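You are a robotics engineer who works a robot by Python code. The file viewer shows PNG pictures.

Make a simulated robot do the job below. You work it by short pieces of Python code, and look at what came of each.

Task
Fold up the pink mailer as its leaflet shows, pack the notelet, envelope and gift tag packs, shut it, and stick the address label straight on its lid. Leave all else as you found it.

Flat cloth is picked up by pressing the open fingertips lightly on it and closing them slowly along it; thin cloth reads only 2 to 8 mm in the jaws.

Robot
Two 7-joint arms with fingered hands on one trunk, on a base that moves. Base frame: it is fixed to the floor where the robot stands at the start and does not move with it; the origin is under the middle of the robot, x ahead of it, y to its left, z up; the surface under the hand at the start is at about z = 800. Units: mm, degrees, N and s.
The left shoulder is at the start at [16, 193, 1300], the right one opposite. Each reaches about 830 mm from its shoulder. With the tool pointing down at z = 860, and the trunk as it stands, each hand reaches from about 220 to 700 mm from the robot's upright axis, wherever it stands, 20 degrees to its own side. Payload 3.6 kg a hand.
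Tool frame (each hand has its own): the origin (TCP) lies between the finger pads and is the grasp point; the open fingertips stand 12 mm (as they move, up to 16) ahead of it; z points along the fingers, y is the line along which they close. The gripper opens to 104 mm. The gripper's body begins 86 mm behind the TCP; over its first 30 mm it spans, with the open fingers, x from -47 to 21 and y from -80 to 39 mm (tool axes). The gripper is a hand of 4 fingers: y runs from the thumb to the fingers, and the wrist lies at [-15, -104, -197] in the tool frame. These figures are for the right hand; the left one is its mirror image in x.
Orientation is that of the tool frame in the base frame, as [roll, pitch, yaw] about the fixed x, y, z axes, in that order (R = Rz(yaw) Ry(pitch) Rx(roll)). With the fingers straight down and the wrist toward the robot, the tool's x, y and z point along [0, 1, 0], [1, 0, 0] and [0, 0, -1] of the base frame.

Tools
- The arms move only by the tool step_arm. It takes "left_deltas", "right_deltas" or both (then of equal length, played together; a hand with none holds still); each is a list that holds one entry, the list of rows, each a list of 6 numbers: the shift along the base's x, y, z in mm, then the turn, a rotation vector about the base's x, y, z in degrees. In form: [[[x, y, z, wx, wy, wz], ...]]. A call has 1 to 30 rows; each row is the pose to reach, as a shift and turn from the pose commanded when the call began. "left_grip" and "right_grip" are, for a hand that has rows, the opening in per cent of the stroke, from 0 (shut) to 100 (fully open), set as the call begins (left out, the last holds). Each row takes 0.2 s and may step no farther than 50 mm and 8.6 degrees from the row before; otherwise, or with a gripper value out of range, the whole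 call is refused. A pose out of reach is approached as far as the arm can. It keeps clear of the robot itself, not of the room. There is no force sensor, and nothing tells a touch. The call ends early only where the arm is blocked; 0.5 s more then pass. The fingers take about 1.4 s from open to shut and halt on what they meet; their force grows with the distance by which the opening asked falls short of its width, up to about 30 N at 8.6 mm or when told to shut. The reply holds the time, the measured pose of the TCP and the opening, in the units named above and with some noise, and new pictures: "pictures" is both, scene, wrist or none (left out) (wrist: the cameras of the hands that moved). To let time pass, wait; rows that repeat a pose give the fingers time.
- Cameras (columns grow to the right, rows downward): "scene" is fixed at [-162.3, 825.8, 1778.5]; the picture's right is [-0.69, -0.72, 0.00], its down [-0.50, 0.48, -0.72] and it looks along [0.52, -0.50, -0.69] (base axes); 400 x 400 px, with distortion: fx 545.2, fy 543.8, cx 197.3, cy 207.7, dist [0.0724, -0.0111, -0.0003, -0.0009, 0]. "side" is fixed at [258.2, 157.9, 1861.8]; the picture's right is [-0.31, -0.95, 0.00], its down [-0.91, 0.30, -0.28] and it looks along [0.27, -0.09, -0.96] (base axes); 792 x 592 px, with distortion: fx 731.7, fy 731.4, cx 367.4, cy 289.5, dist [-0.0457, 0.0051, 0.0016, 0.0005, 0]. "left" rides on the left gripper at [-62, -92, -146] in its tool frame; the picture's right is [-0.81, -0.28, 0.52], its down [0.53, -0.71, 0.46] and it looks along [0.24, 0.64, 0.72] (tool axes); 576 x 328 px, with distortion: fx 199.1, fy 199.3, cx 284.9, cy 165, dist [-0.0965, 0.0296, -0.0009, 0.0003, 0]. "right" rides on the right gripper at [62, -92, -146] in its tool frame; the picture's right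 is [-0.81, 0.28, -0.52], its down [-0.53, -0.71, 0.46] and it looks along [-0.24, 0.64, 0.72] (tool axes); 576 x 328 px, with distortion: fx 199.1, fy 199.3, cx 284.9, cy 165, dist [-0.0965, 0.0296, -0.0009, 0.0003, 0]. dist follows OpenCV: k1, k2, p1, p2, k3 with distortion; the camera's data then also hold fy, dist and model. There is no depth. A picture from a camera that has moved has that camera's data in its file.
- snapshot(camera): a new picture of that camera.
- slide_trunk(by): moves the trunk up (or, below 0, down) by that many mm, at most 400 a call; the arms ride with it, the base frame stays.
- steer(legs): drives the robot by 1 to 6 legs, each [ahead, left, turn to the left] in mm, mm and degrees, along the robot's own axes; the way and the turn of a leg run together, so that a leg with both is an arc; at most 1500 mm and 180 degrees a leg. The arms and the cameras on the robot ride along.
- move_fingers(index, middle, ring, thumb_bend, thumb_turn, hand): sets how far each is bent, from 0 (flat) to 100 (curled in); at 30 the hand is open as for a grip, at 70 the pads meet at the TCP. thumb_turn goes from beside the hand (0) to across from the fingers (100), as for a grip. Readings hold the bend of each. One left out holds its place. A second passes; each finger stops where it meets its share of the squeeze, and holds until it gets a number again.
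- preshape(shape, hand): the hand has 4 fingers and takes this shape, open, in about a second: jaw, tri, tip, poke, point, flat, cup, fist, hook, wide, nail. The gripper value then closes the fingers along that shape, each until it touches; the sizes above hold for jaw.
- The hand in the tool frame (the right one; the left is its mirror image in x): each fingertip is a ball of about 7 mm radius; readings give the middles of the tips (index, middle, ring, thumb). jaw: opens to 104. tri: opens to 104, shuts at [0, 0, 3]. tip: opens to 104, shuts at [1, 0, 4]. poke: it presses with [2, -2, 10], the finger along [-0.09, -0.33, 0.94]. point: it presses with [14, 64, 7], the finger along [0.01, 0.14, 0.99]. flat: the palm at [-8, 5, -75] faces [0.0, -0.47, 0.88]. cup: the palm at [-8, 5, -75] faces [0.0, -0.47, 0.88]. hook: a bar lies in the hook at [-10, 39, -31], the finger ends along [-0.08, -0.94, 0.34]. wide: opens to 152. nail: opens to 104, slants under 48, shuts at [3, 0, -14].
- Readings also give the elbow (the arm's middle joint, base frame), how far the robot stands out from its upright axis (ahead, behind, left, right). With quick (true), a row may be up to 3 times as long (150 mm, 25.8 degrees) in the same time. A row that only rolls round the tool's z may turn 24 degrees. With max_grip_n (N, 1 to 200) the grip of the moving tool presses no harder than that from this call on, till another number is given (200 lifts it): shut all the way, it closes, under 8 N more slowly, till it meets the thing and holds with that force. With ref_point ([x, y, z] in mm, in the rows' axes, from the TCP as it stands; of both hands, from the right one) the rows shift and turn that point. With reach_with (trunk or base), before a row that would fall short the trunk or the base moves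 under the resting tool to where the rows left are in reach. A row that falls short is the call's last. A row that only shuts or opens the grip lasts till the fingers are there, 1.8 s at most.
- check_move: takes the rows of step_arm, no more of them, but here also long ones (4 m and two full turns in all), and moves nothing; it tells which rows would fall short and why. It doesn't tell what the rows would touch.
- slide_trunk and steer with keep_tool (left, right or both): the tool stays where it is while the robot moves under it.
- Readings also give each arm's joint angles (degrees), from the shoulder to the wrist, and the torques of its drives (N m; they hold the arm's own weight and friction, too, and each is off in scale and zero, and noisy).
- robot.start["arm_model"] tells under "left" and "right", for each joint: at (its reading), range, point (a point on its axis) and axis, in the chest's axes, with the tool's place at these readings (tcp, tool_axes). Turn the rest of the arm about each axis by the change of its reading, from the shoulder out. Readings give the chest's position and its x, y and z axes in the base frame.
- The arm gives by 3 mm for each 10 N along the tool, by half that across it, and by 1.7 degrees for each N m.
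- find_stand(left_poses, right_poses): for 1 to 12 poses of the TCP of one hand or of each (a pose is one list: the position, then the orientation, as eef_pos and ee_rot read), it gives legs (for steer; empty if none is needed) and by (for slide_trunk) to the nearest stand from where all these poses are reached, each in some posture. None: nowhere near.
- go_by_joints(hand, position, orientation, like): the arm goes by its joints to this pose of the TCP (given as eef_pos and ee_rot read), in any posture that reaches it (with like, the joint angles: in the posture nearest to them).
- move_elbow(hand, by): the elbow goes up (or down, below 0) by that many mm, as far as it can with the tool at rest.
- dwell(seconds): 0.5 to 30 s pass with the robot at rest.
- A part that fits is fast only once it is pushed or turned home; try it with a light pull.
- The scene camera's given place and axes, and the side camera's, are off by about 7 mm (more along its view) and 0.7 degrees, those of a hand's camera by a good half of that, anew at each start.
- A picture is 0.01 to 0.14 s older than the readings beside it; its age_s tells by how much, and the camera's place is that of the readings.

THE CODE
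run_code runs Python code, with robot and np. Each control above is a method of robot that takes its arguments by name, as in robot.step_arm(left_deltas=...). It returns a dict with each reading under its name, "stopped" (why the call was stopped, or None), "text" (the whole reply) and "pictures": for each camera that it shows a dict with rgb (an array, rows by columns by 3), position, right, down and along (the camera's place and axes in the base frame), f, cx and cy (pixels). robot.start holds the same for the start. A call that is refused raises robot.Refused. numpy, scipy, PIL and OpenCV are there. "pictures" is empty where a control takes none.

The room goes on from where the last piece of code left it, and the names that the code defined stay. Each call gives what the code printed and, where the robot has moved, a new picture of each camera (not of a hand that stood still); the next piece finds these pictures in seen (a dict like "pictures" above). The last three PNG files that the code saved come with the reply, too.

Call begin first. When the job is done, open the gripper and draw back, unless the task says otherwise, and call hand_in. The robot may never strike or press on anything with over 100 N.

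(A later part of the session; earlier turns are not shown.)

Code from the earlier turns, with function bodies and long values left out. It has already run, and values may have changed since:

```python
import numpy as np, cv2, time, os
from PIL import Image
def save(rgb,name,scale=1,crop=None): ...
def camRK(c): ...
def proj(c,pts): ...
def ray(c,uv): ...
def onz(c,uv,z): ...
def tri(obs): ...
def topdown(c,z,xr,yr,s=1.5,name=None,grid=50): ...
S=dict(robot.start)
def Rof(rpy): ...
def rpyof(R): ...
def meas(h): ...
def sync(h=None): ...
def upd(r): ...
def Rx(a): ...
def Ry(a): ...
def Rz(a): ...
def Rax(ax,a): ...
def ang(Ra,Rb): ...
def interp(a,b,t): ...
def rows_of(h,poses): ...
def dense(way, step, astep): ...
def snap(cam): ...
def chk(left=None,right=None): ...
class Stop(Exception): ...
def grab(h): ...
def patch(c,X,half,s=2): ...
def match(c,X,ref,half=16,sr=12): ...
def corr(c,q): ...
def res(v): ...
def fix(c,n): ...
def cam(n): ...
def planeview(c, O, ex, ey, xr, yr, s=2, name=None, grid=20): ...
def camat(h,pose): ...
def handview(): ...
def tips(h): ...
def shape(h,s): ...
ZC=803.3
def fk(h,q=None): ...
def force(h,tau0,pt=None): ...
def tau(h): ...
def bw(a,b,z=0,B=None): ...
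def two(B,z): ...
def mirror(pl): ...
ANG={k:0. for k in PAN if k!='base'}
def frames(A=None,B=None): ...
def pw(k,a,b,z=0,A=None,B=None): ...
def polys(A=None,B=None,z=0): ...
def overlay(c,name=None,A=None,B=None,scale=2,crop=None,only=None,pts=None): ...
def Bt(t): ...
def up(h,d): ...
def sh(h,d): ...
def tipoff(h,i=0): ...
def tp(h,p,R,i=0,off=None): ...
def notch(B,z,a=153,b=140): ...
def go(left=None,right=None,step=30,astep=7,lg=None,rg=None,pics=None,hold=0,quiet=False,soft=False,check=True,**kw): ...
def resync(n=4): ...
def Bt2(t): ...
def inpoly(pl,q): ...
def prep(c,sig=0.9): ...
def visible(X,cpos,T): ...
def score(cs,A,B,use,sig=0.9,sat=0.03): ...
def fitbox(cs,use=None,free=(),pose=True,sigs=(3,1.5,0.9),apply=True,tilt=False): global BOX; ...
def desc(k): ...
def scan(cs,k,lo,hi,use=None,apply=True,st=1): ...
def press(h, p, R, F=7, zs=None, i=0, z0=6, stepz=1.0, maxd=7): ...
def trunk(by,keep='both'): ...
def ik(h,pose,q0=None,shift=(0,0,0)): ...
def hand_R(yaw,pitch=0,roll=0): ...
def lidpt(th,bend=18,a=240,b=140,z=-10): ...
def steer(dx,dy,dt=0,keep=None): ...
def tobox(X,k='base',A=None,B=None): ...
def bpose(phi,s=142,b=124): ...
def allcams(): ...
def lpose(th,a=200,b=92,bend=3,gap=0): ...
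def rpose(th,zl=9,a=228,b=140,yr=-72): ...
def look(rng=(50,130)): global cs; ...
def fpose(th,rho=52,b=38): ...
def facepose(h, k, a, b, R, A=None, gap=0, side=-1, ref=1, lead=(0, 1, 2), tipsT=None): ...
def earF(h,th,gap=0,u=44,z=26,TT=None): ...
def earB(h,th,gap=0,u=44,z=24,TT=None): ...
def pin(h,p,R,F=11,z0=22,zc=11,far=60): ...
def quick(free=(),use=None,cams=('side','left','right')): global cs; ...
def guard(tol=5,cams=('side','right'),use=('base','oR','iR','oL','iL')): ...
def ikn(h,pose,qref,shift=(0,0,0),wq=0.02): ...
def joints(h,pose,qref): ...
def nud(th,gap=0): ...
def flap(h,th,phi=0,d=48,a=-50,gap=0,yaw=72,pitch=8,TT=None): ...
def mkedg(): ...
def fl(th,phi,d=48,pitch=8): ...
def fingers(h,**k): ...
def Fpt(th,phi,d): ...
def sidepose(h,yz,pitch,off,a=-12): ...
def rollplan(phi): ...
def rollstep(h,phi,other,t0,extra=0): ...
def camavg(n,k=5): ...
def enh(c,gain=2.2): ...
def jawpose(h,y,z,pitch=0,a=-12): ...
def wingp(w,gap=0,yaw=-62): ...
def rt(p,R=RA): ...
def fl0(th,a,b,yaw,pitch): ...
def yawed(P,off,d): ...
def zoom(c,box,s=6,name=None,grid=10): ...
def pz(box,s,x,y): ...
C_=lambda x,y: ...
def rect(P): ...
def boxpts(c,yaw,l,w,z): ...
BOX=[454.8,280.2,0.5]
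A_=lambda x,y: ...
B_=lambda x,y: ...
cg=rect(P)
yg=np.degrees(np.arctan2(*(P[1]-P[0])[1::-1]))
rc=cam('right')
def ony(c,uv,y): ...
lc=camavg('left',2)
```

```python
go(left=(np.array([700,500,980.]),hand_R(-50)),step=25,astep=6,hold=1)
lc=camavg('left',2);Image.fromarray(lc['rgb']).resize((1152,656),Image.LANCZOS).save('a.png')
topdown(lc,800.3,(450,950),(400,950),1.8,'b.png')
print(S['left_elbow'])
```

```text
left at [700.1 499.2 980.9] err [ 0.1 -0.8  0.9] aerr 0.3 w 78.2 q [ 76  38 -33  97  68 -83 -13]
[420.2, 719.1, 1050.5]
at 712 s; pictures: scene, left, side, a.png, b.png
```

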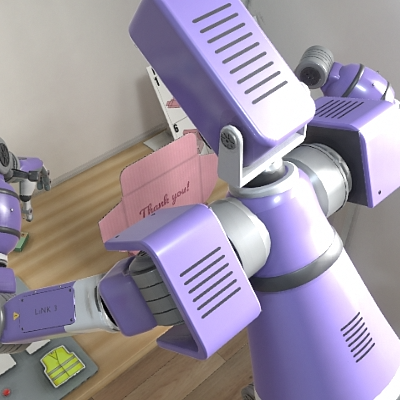

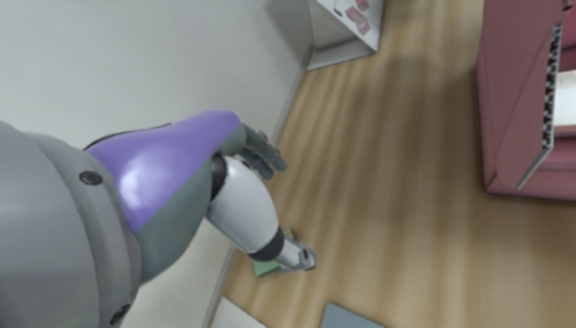

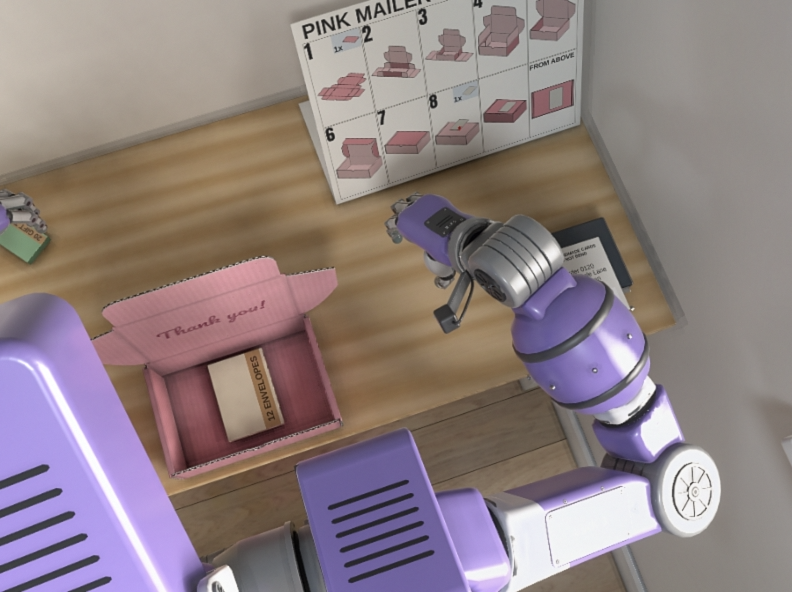

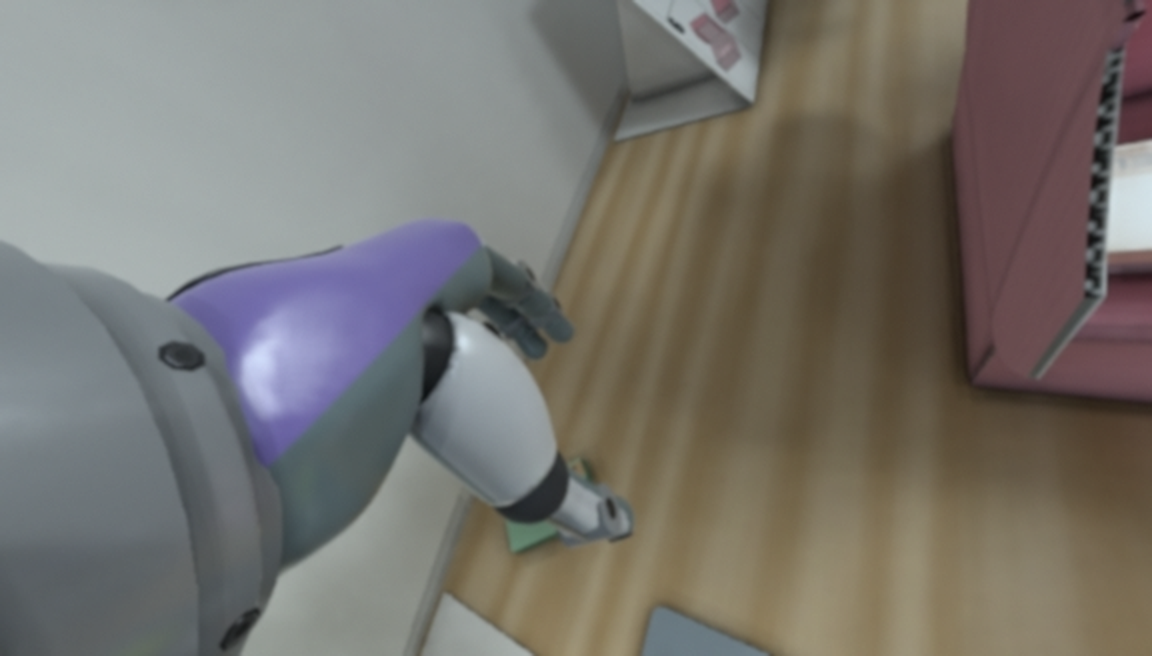

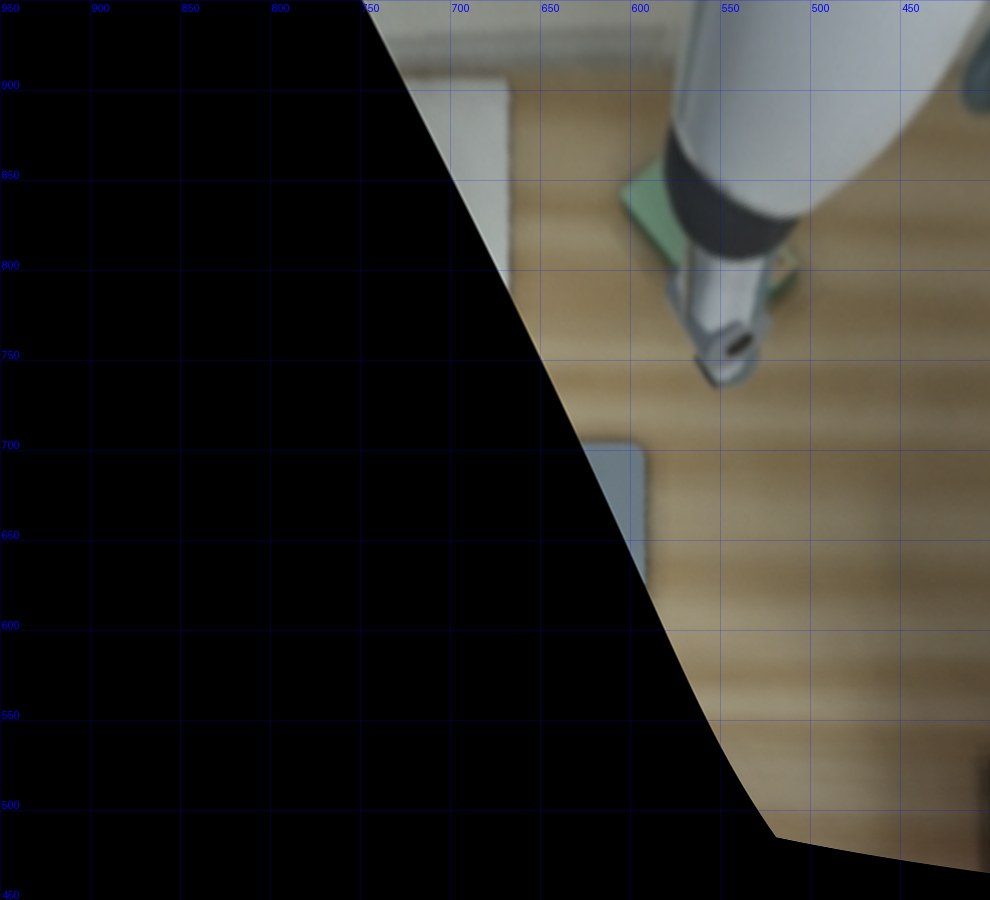

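```python
shape('left','tri')
Rg=hand_R(-50.7,0,14);pg=np.array([813.5,554,813.])-hand_R(-50.7)@np.array([3,0,0])
print('wrist',(pg+Rg@np.array([15,-104,-197])).round())
go(left=[(pg+[-45,-30,110],Rg),(pg+[-8,-6,35],Rg)],lg=68,step=15,astep=4,hold=1)
print(S['left_fingertips'],S['left_elbow'])
lc=camavg('left',2);overlay(lc,'a.png',scale=2,only=[],pts=boxpts([812.5,554],-50.7,50.3,90.6,816.5)+list(tips('left')*[1,1,0]+[8,6,800.3]))
topdown(lc,816.5,(720,900),(460,680),4,'b.png',grid=20)
```

```text
wrist [ 720.  612. 1008.]
left at [803.5 546.5 849.8] err [0.3 0.4 1.8] aerr 0.2 w 70.3 q [ 74  30 -39  68  58 -59 -39]
[[-9.0, 41.8, 3.9], [8.9, 42.2, 3.8], [25.3, -7.4, -55.5], [0.4, -43.3, 3.2]] [430.7, 677.1, 1028.6]
at 716 s; pictures: scene, left, side, a.png, b.png
```

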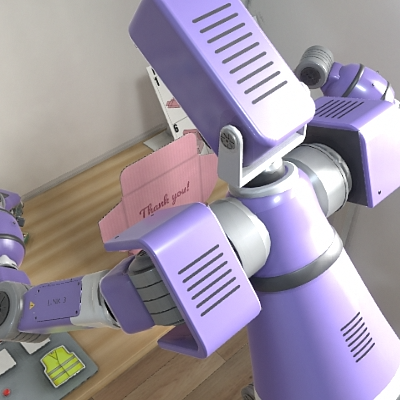

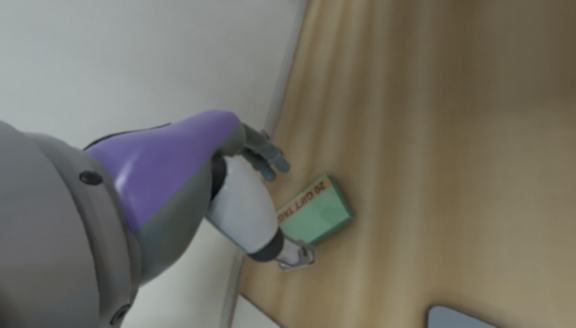

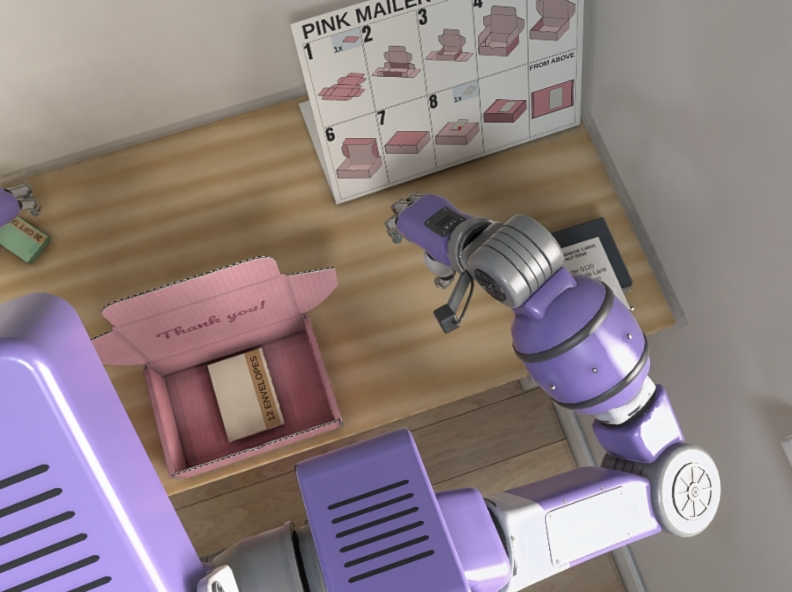

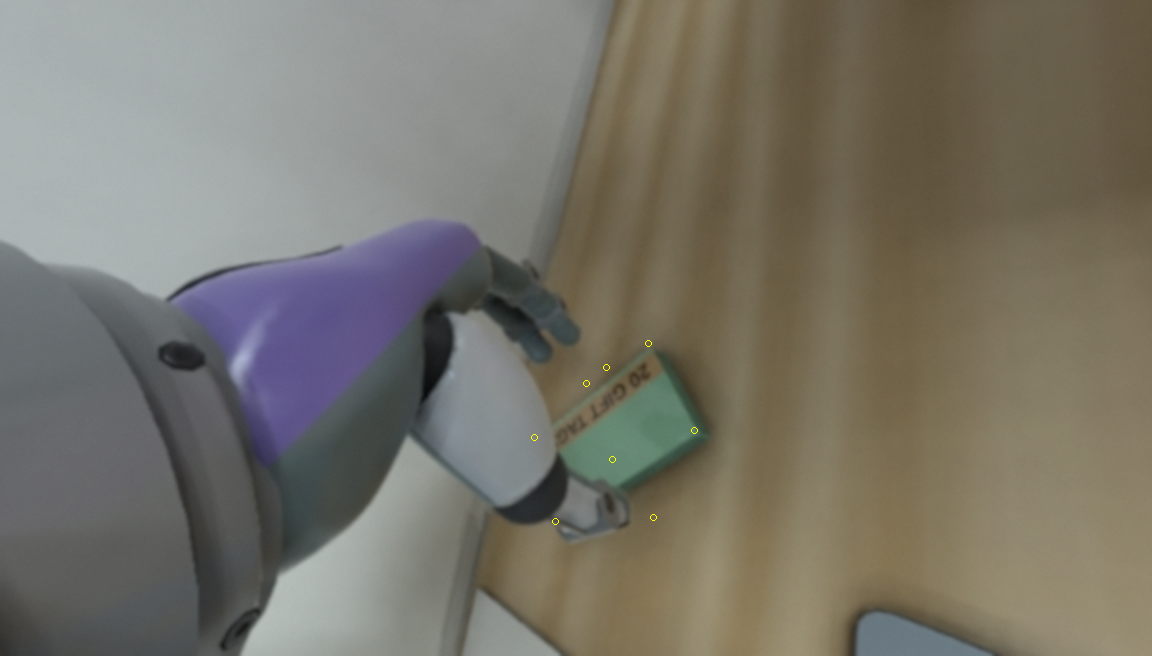

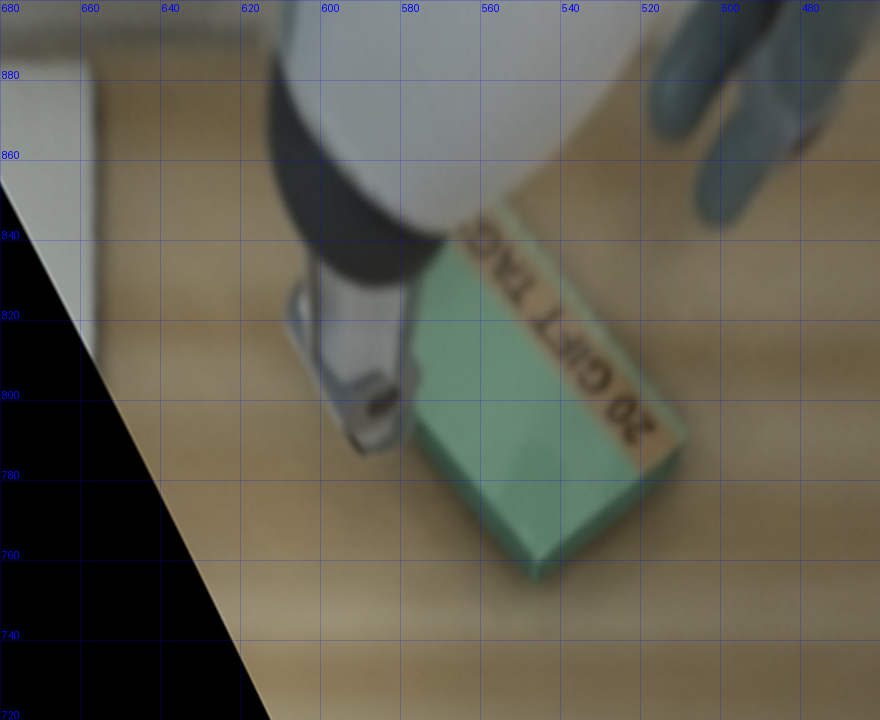

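```python
pg=np.array([810.5,554.8,813.2])
go(left=(pg,Rg),step=6,hold=1);print(tips('left').round(1))
go(left=(pg,Rg),lg=0,hold=6,max_grip_n=10);print(tips('left').round(1),S['left_width']);zg=meas('left')[0][2]
go(left=(pg+[-3,-3,30],Rg),step=6,hold=1);print(S['left_width'])
```

```text
left at [811.6 555.  816. ] err [1.1 0.2 2.8] aerr 0.2 w 70.3 q [ 73  27 -38  59  59 -55 -46]
[[832.  517.7 810.1]
 [845.7 528.4 814.4]
 [815.7 567.9 875.9]
 [785.1 589.2 813. ]]
left at [811.5 554.8 816.1] err [1.  0.  2.9] aerr 0.1 w 43.9 q [ 73  27 -38  59  59 -55 -46]
[[823.1 528.6 809.6]
 [837.4 538.3 814.3]
 [813.5 564.7 885.4]
 [792.4 578.8 813.1]] 43.9
left at [808.5 551.2 844.3] err [ 1.  -0.6  1.1] aerr 0.1 w 43.8 q [ 74  29 -38  65  58 -59 -42]
43.8
at 722 s; pictures: scene, left, side
```

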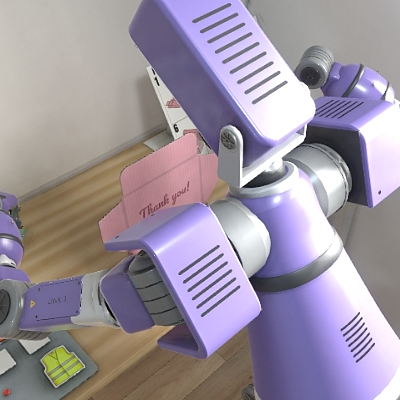

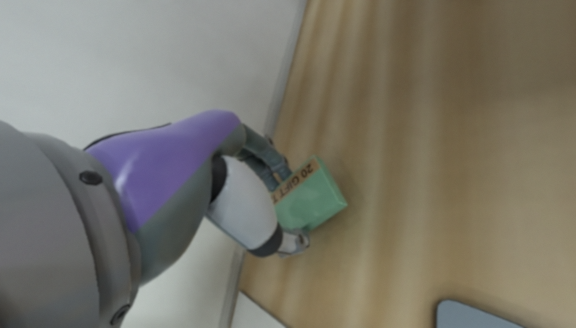

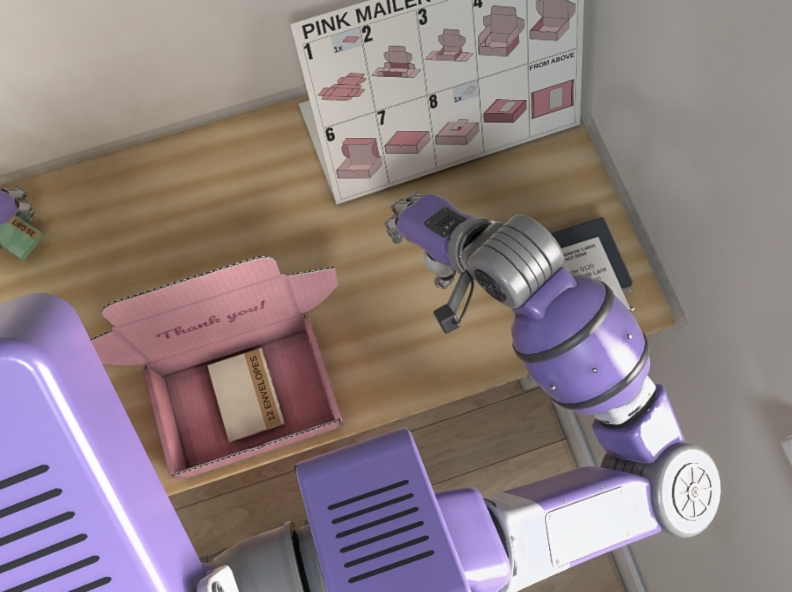

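```python
go(left=[(pg+[-40,-10,70],Rg),(np.array([680,570,940.]),Rg)],step=15)
steer(-171,0,0)
go(left=(np.array([420,520,940.]),hand_R(-60,0,14)),step=20,astep=4)
steer(0,-58,0)
Rt=hand_R(BOX[2]-90,0,14)
go(left=[(bw(-20,110,135),hand_R(-80,0,14)),(bw(5,0,110),Rt)],step=20,astep=5,hold=1)
print(S['left_width'],S['right_elbow'])
cs=allcams();overlay(cs[2],'a.png',scale=2,pts=boxpts(meas('left')[0],BOX[2],90.6,50.3,meas('left')[0][2]+0.5))
```

```text
left at [679.6 570.1 940.7] err [-0.4  0.1  0.7] aerr 0.1 w 43.8 q [ 62  52 -31 109  62 -71 -19]
base [-27.4, 345.3, 0.1] None
left at [419.9 520.3 939.2] err [-0.1  0.3 -0.8] aerr 0.4 w 43.8 q [ 54  57 -30 128  62 -70 -13]
base [-30.2, 286.9, -0.3] None
left at [458.5 280.4 913.9] err [-1.3  0.2  0.6] aerr 0.2 w 43.5 q [ 71  27 -49 106  64 -75 -36]
43.5 [10.0, -193.2, 1078.0]
at 735 s; pictures: scene, right, left, side, a.png
```

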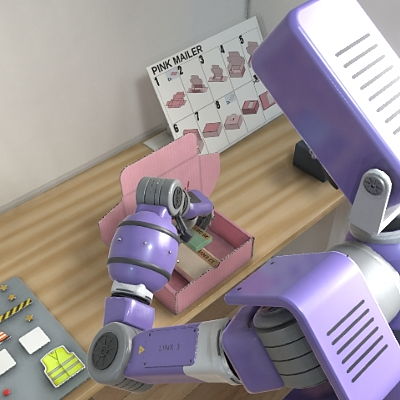

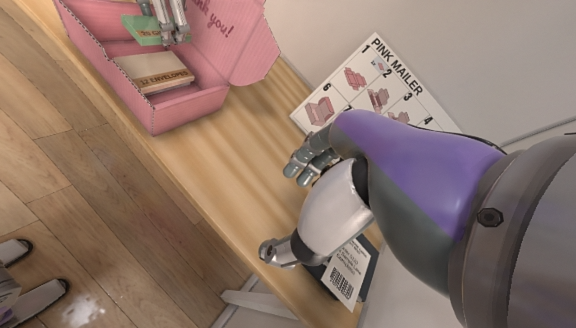

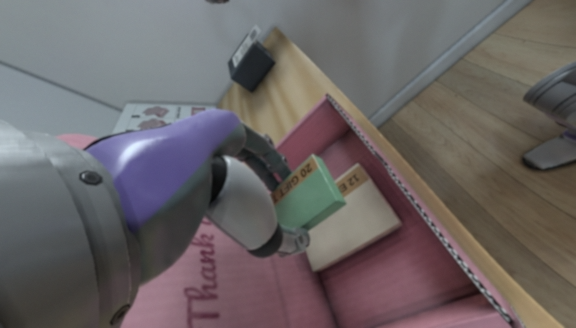

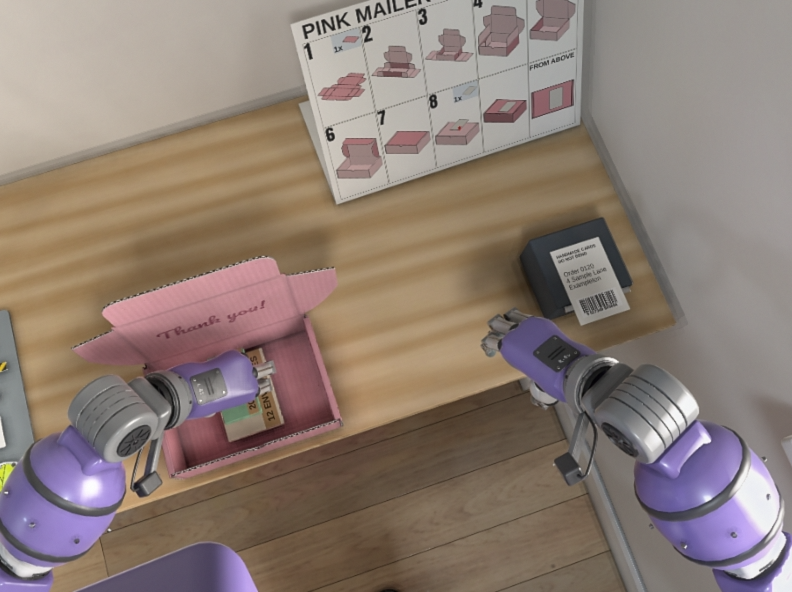

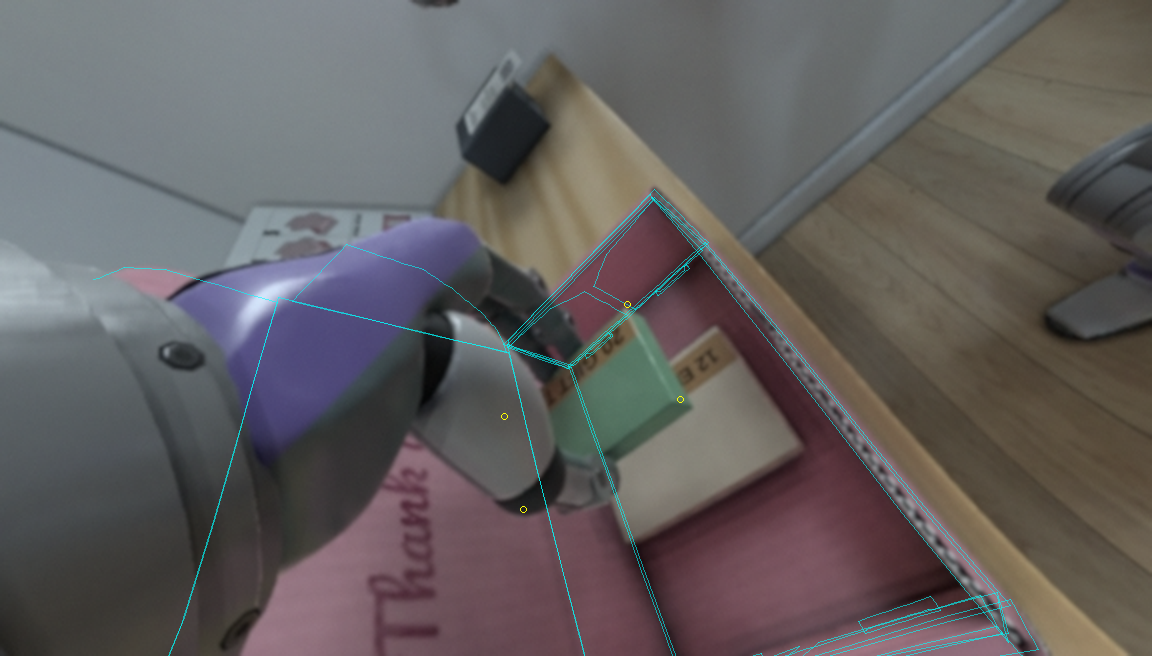

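```python
go(left=(bw(6,0,62),Rt),step=12,quiet=True)
go(left=(bw(6,0,43),Rt),step=4,hold=1)
go(left=(bw(6,0,43),Rt),lg=65,hold=4)
go(left=(bw(0,0,120),Rt),step=15,quiet=True)
go(left=[(bw(-25,130,140),hand_R(-75,0,8)),(np.array([360,520,980.]),hand_R(-35))],step=25)
shape('left','jaw')
cs=allcams();fitbox(cs,use=['base','F','oL','iL','oR','iR','B','lid','T','wL','wR'],free=['lid','T','wL','wR'],pose=True,sigs=(2,1))
topdown(cs[0],ZC+43.5,(350,580),(130,430),3,'c.png',grid=20)
```

```text
left at [459.  279.6 846.8] err [-1.8 -0.7  0.5] aerr 0.2 w 43.6 q [ 65  26 -51 100  60 -68 -42]
left at [458.9 279.7 847. ] err [-1.9 -0.6  0.7] aerr 0.2 w 68.0 q [ 65  26 -51 100  60 -68 -42]
left at [359.8 518.6 978.9] err [-0.2 -1.4 -1.1] aerr 0.3 w 68.0 q [ 32  82  -8 138  74 -59  16]
fit [456.9 280.2   0.8] {'lid': -5.9, 'T': 4.0, 'wL': -3.4, 'wR': 8.1} score 2137
at 748 s; pictures: scene, left, side, c.png
```

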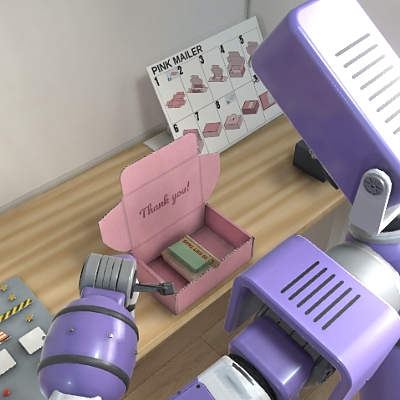

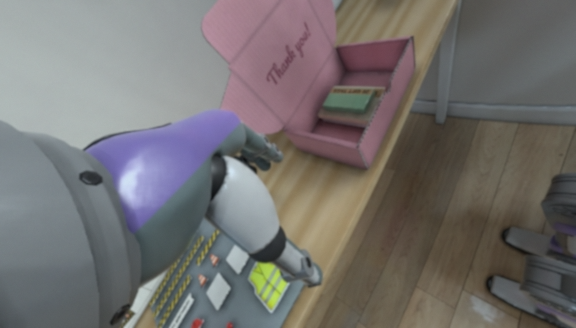

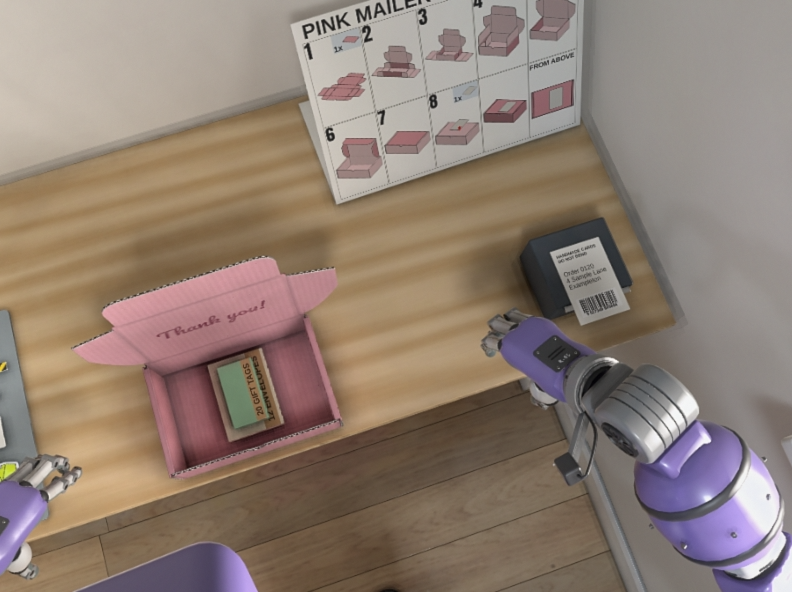

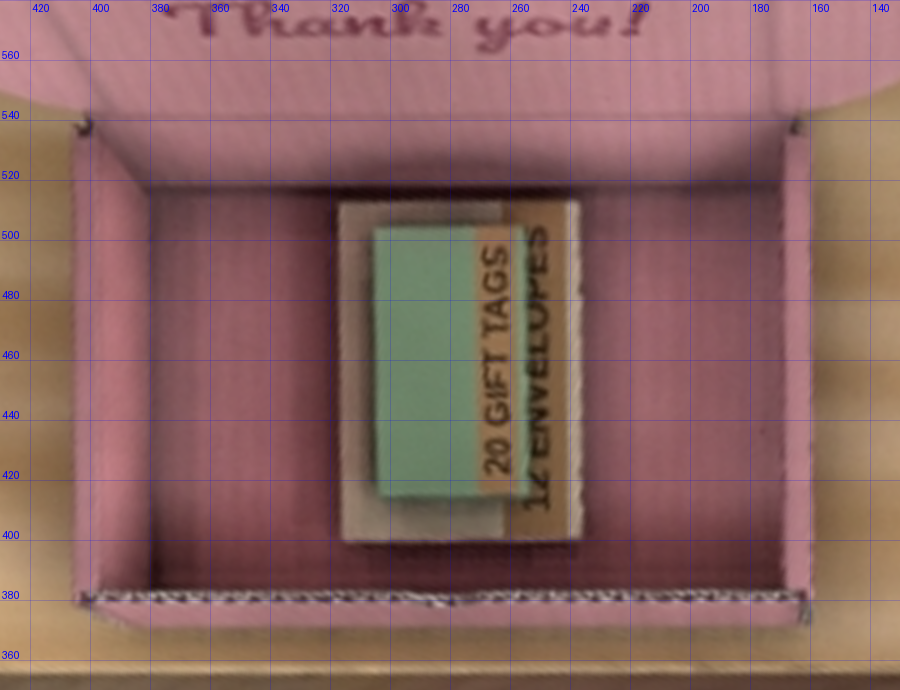

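```python
BOX=[455.5,280.2,0.6];ANG.update(lid=-6,T=4,wL=0,wR=3)
fingers('left',index=0,middle=100,ring=100,thumb_bend=60,thumb_turn=100)
TI={'left':np.array(S['left_fingertips'])};print(TI)
def wing(h,w,gap=0,lam=None,d=44,s=72,yaw=None,pitch=10):
    sg=1 if h=='left' else -1;k='wL' if h=='left' else 'wR'
    yaw=np.interp(w,[0,90,140],[85,72,65]) if yaw is None else yaw
    A={k:w}
    if lam is not None: A['lid']=lam
    return facepose(h,k,147+s,sg*(107+d),hand_R(BOX[2]-sg*yaw,pitch),A,gap,side=-1,ref=0,lead=(0,),tipsT=TI[h])
bx=S['robot x, y, heading']
Rpin={'right':hand_R(BOX[2]+85,0,-8),'left':hand_R(BOX[2]-85,0,16)}
for tx,ty in [(40,290),(80,300)]:
    shf=np.array([tx-bx[0],ty-bx[1],0]);print(tx,ty)
    for w in (0,45,90,135):
        P=wing('left',w);q,e,el=ikn('left',P,[50,45,-25,80,90,-70,-40],shf);print('  ',w,tobox(P[0]+P[1]@TI['left'][0]).round(),q.round(),round(e,1),el.round())
    q,e,el=ikn('right',(bw(-20,0,10),Rpin['right']),[50,45,-35,80,90,-70,-40],shf);print('  pin',q.round(),e.round(1),el.round())
```

```text
{'left': array([[ -9.8,  65.3,   0.8],
       [ 11.2,  35.4,   3.5],
       [ 31.6,  36.8,   2.6],
       [  0.5, -23.7,   3.2]])}
40 290
   0 [ 94. 151. 140.] [ 66.  44. -25.  85.  95. -88. -62.] 0.0 [ 278.  688. 1036.]
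   45 [ 60. 144. 144.] [ 57.  53. -25. 102.  98. -77. -52.] 0.0 [ 232.  724. 1044.]
   90 [ 42. 116. 146.] [ 52.  57. -25. 114.  92. -68. -38.] 0.0 [ 211.  735. 1046.]
   135 [ 48.  82. 145.] [ 51.  51. -25. 120.  80. -68. -24.] 0.0 [ 218.  717. 1024.]
  pin [ 42.  23. -36. 115.  48. -80. -41.] 0.0 [211.  -8. 922.]
80 300
   0 [ 94. 151. 140.] [ 59.  50. -25.  97.  99. -83. -58.] 0.0 [ 286.  721. 1037.]
   45 [ 60. 144. 144.] [ 51.  60. -25. 112. 100. -70. -48.] 0.0 [ 242.  755. 1059.]
   90 [ 42. 116. 146.] [ 46.  63. -25. 123.  92. -61. -33.] 0.0 [ 225.  764. 1065.]
   135 [ 48.  82. 145.] [ 46.  56. -25. 129.  78. -63. -18.] 0.0 [ 235.  744. 1035.]
  pin [ 36.  27. -36. 124.  47. -79. -38.] 0.0 [221. -18. 920.]
at 751 s; pictures: scene, left, side
```

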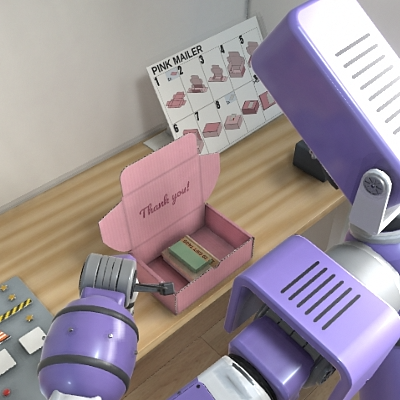

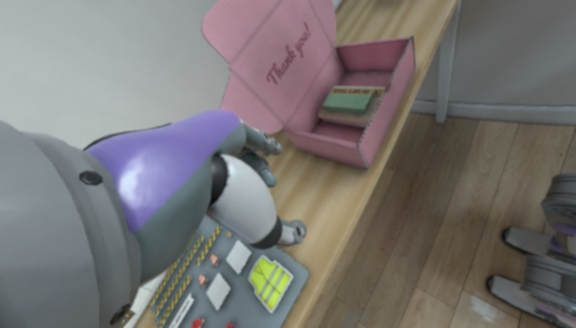

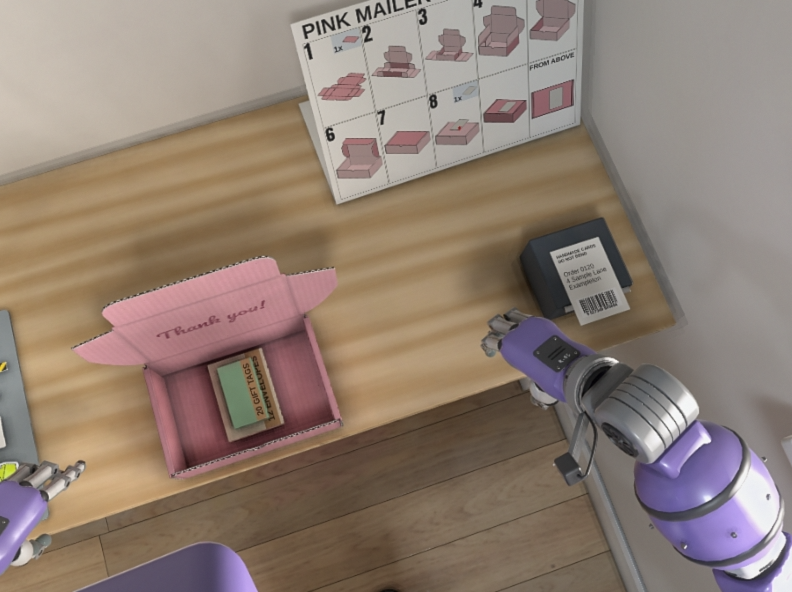

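```python
fingers('left',index=0,middle=100,ring=100,thumb_bend=60,thumb_turn=100);print(S['left_bend'])
upd(robot.dwell(seconds=1.5));print(S['left_bend'],S['left_fingertips'])
go(right=[(np.array([380,60,980.]),hand_R(50))],rg=100,step=30,max_grip_n=200)
steer(65,0,0,keep='left')
print(S['left_bend'],S['left_fingertips'])
go(right=[(bw(-25,-110,135),hand_R(80,0,-8)),(bw(-20,0,100),Rpin['right'])],step=25,astep=5,hold=1)
print(tobox(tips('right')).round())
```

```text
[21.0, 70.0, 67.0, 60.0, 100.0]
[10.0, 81.0, 79.0, 60.0, 100.0] [[-10.9, 85.3, -11.9], [9.1, -9.1, -19.0], [23.3, -10.7, -18.3], [-0.4, -21.6, 2.7]]
right at [377.1  60.5 980.2] err [-2.9  0.5  0.2] aerr 0.2 w 102.7 q [ 47  71 -16 129  84 -69  -7]
base [0.1, 285.3, 0.0] None
[9.0, 100.0, 97.0, 62.0, 100.0] [[-9.9, 85.0, -13.5], [10.0, -8.2, -57.0], [24.3, -14.9, -58.0], [-0.4, -21.6, 2.7]]
right at [435.7 280.5 902.9] err [ 0.2  0.5 -0.4] aerr 0.2 w 102.7 q [ 66  30 -48 115  63 -78 -26]
[[-20.  57.  95.]
 [ -3.  58.  97.]
 [ 13.  57. 103.]
 [-26. -58.  98.]]
at 762 s; pictures: scene, right, left, side
```

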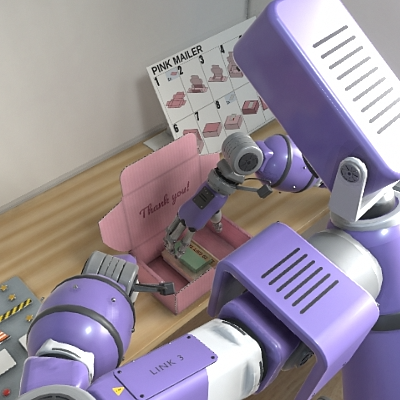

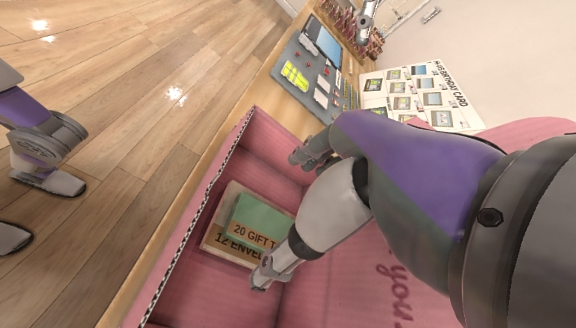

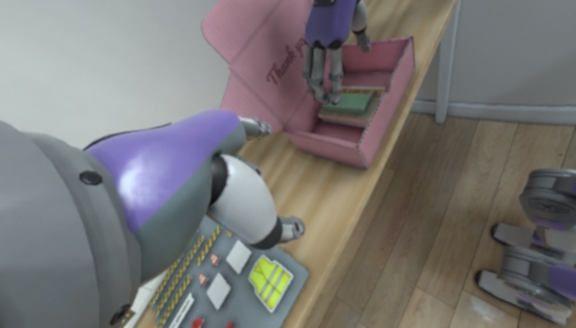

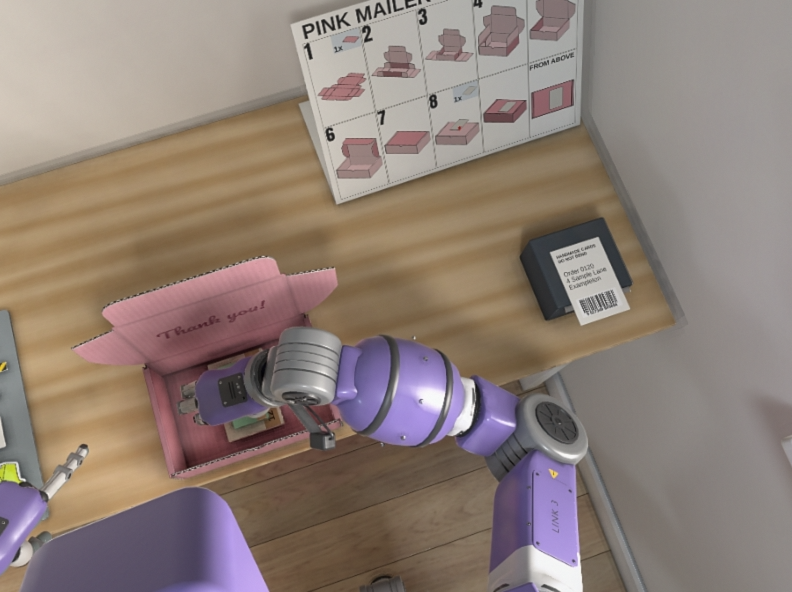

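```python
steer(35,0,0,keep='right')
go(right=(bw(-20,0,40),Rpin['right']),step=12,quiet=True)
tr=pin('right',bw(-20,0,0),Rpin['right'],F=20,z0=22,zc=12)
print(tobox(tips('right')).round())
TI['left']=np.array(S['left_fingertips']);print(TI)
P0=wing('left',0,gap=14)
go(left=[(P0[0]+[-60,60,25],hand_R(-65,10)),(P0[0]+[0,50,0],P0[1]),P0],step=20,astep=5,hold=1,max_grip_n=200)
print(tobox(tips('left')).round())
cs=allcams();overlay(cs[0],'a.png',scale=2,crop=(0,200,420,542));overlay(cs[2],'b.png',scale=2)
```

```text
base [36.0, 280.0, -0.4] None
pin right z -2.1 [-3.5 -2.9 21. ]
[[-23.  59.   8.]
 [ -4.  59.   8.]
 [ 12.  58.  15.]
 [-26. -60.   6.]]
{'left': array([[-10.7,  88. , -14.5],
       [ 10.4,  -7. , -56.8],
       [ 25.5,  -9.9, -63. ],
       [ -0.4, -21.6,   2.7]])}
left at [563.5 518.4 910.9] err [-0.6  1.3 -1. ] aerr 0.1 w 105.7 q [ 69  44 -30  75  98 -87 -71]
[[106. 146. 149.]
 [119. 255. 162.]
 [134. 260. 168.]
 [108. 258. 101.]]
at 779 s; pictures: scene, right, left, side, a.png, b.png
```

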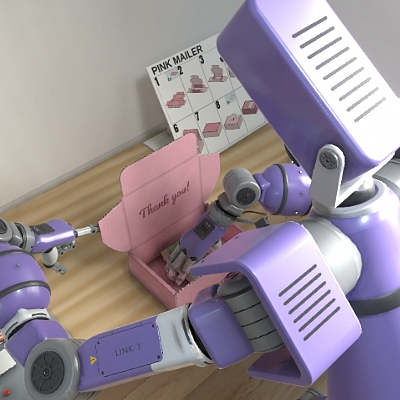

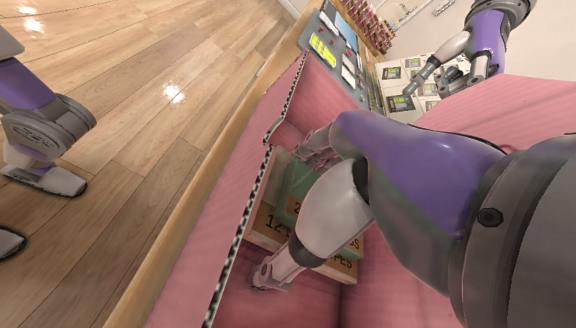

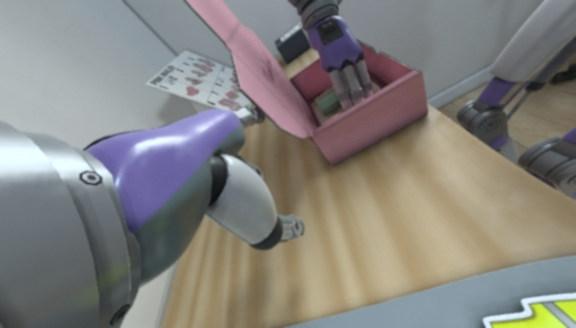

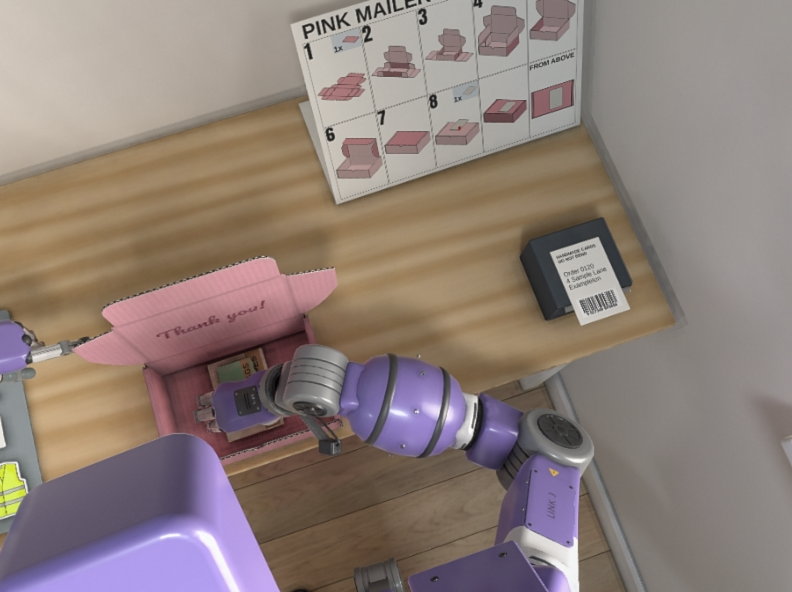

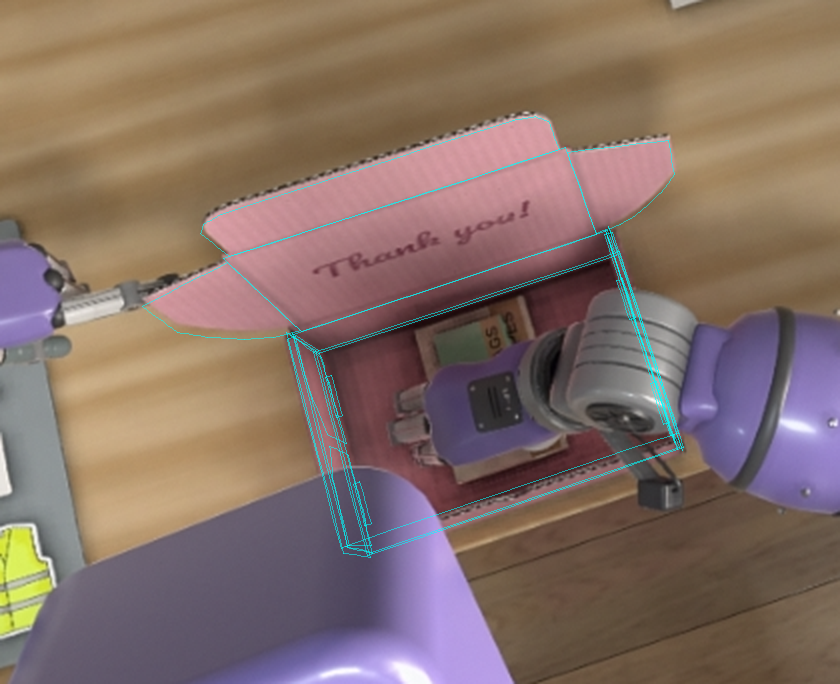

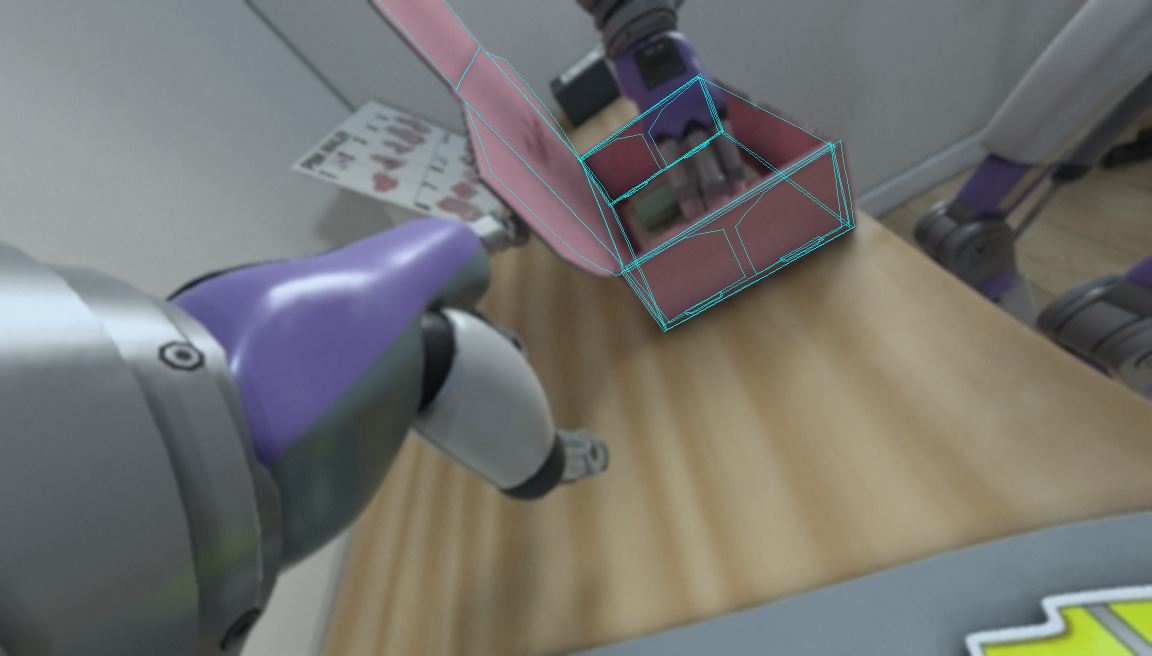

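```python
TI['left']=np.array(S['left_fingertips']);print(TI['left'][0])
go(left=[wing('left',w,lam=l) for w,l in ((0,-5),(15,-3),(30,0),(45,2),(60,2),(75,0),(85,-1))],step=6,astep=3,hold=1)
print(tobox(tips('left'))[0].round(),force('right',tr).round(1))
cs=allcams();ANG.update(lid=2,wL=80);fitbox(cs,use=['lid','T','wL','wR'],free=['lid','T','wL','wR'],pose=False,sigs=(3,1.5,1))
overlay(cs[0],'a.png',scale=2,crop=(0,200,420,542));overlay(cs[1],'b.png',scale=4,crop=(60,110,280,330))
```

```text
[-12.6  96.5 -25.1]
left at [476.9 491.3 904.5] err [2.6 1.2 0.4] aerr 0.7 w 108.2 q [ 46  59 -23 109  96 -65 -48]
[ 42. 120. 146.] [-3.  -3.1 21.7]
fit [455.5 280.2   0.6] {'lid': 25.7, 'T': 2.8, 'wL': 69.6, 'wR': 0.1} score 542
at 789 s; pictures: scene, left, side, a.png, b.png
```

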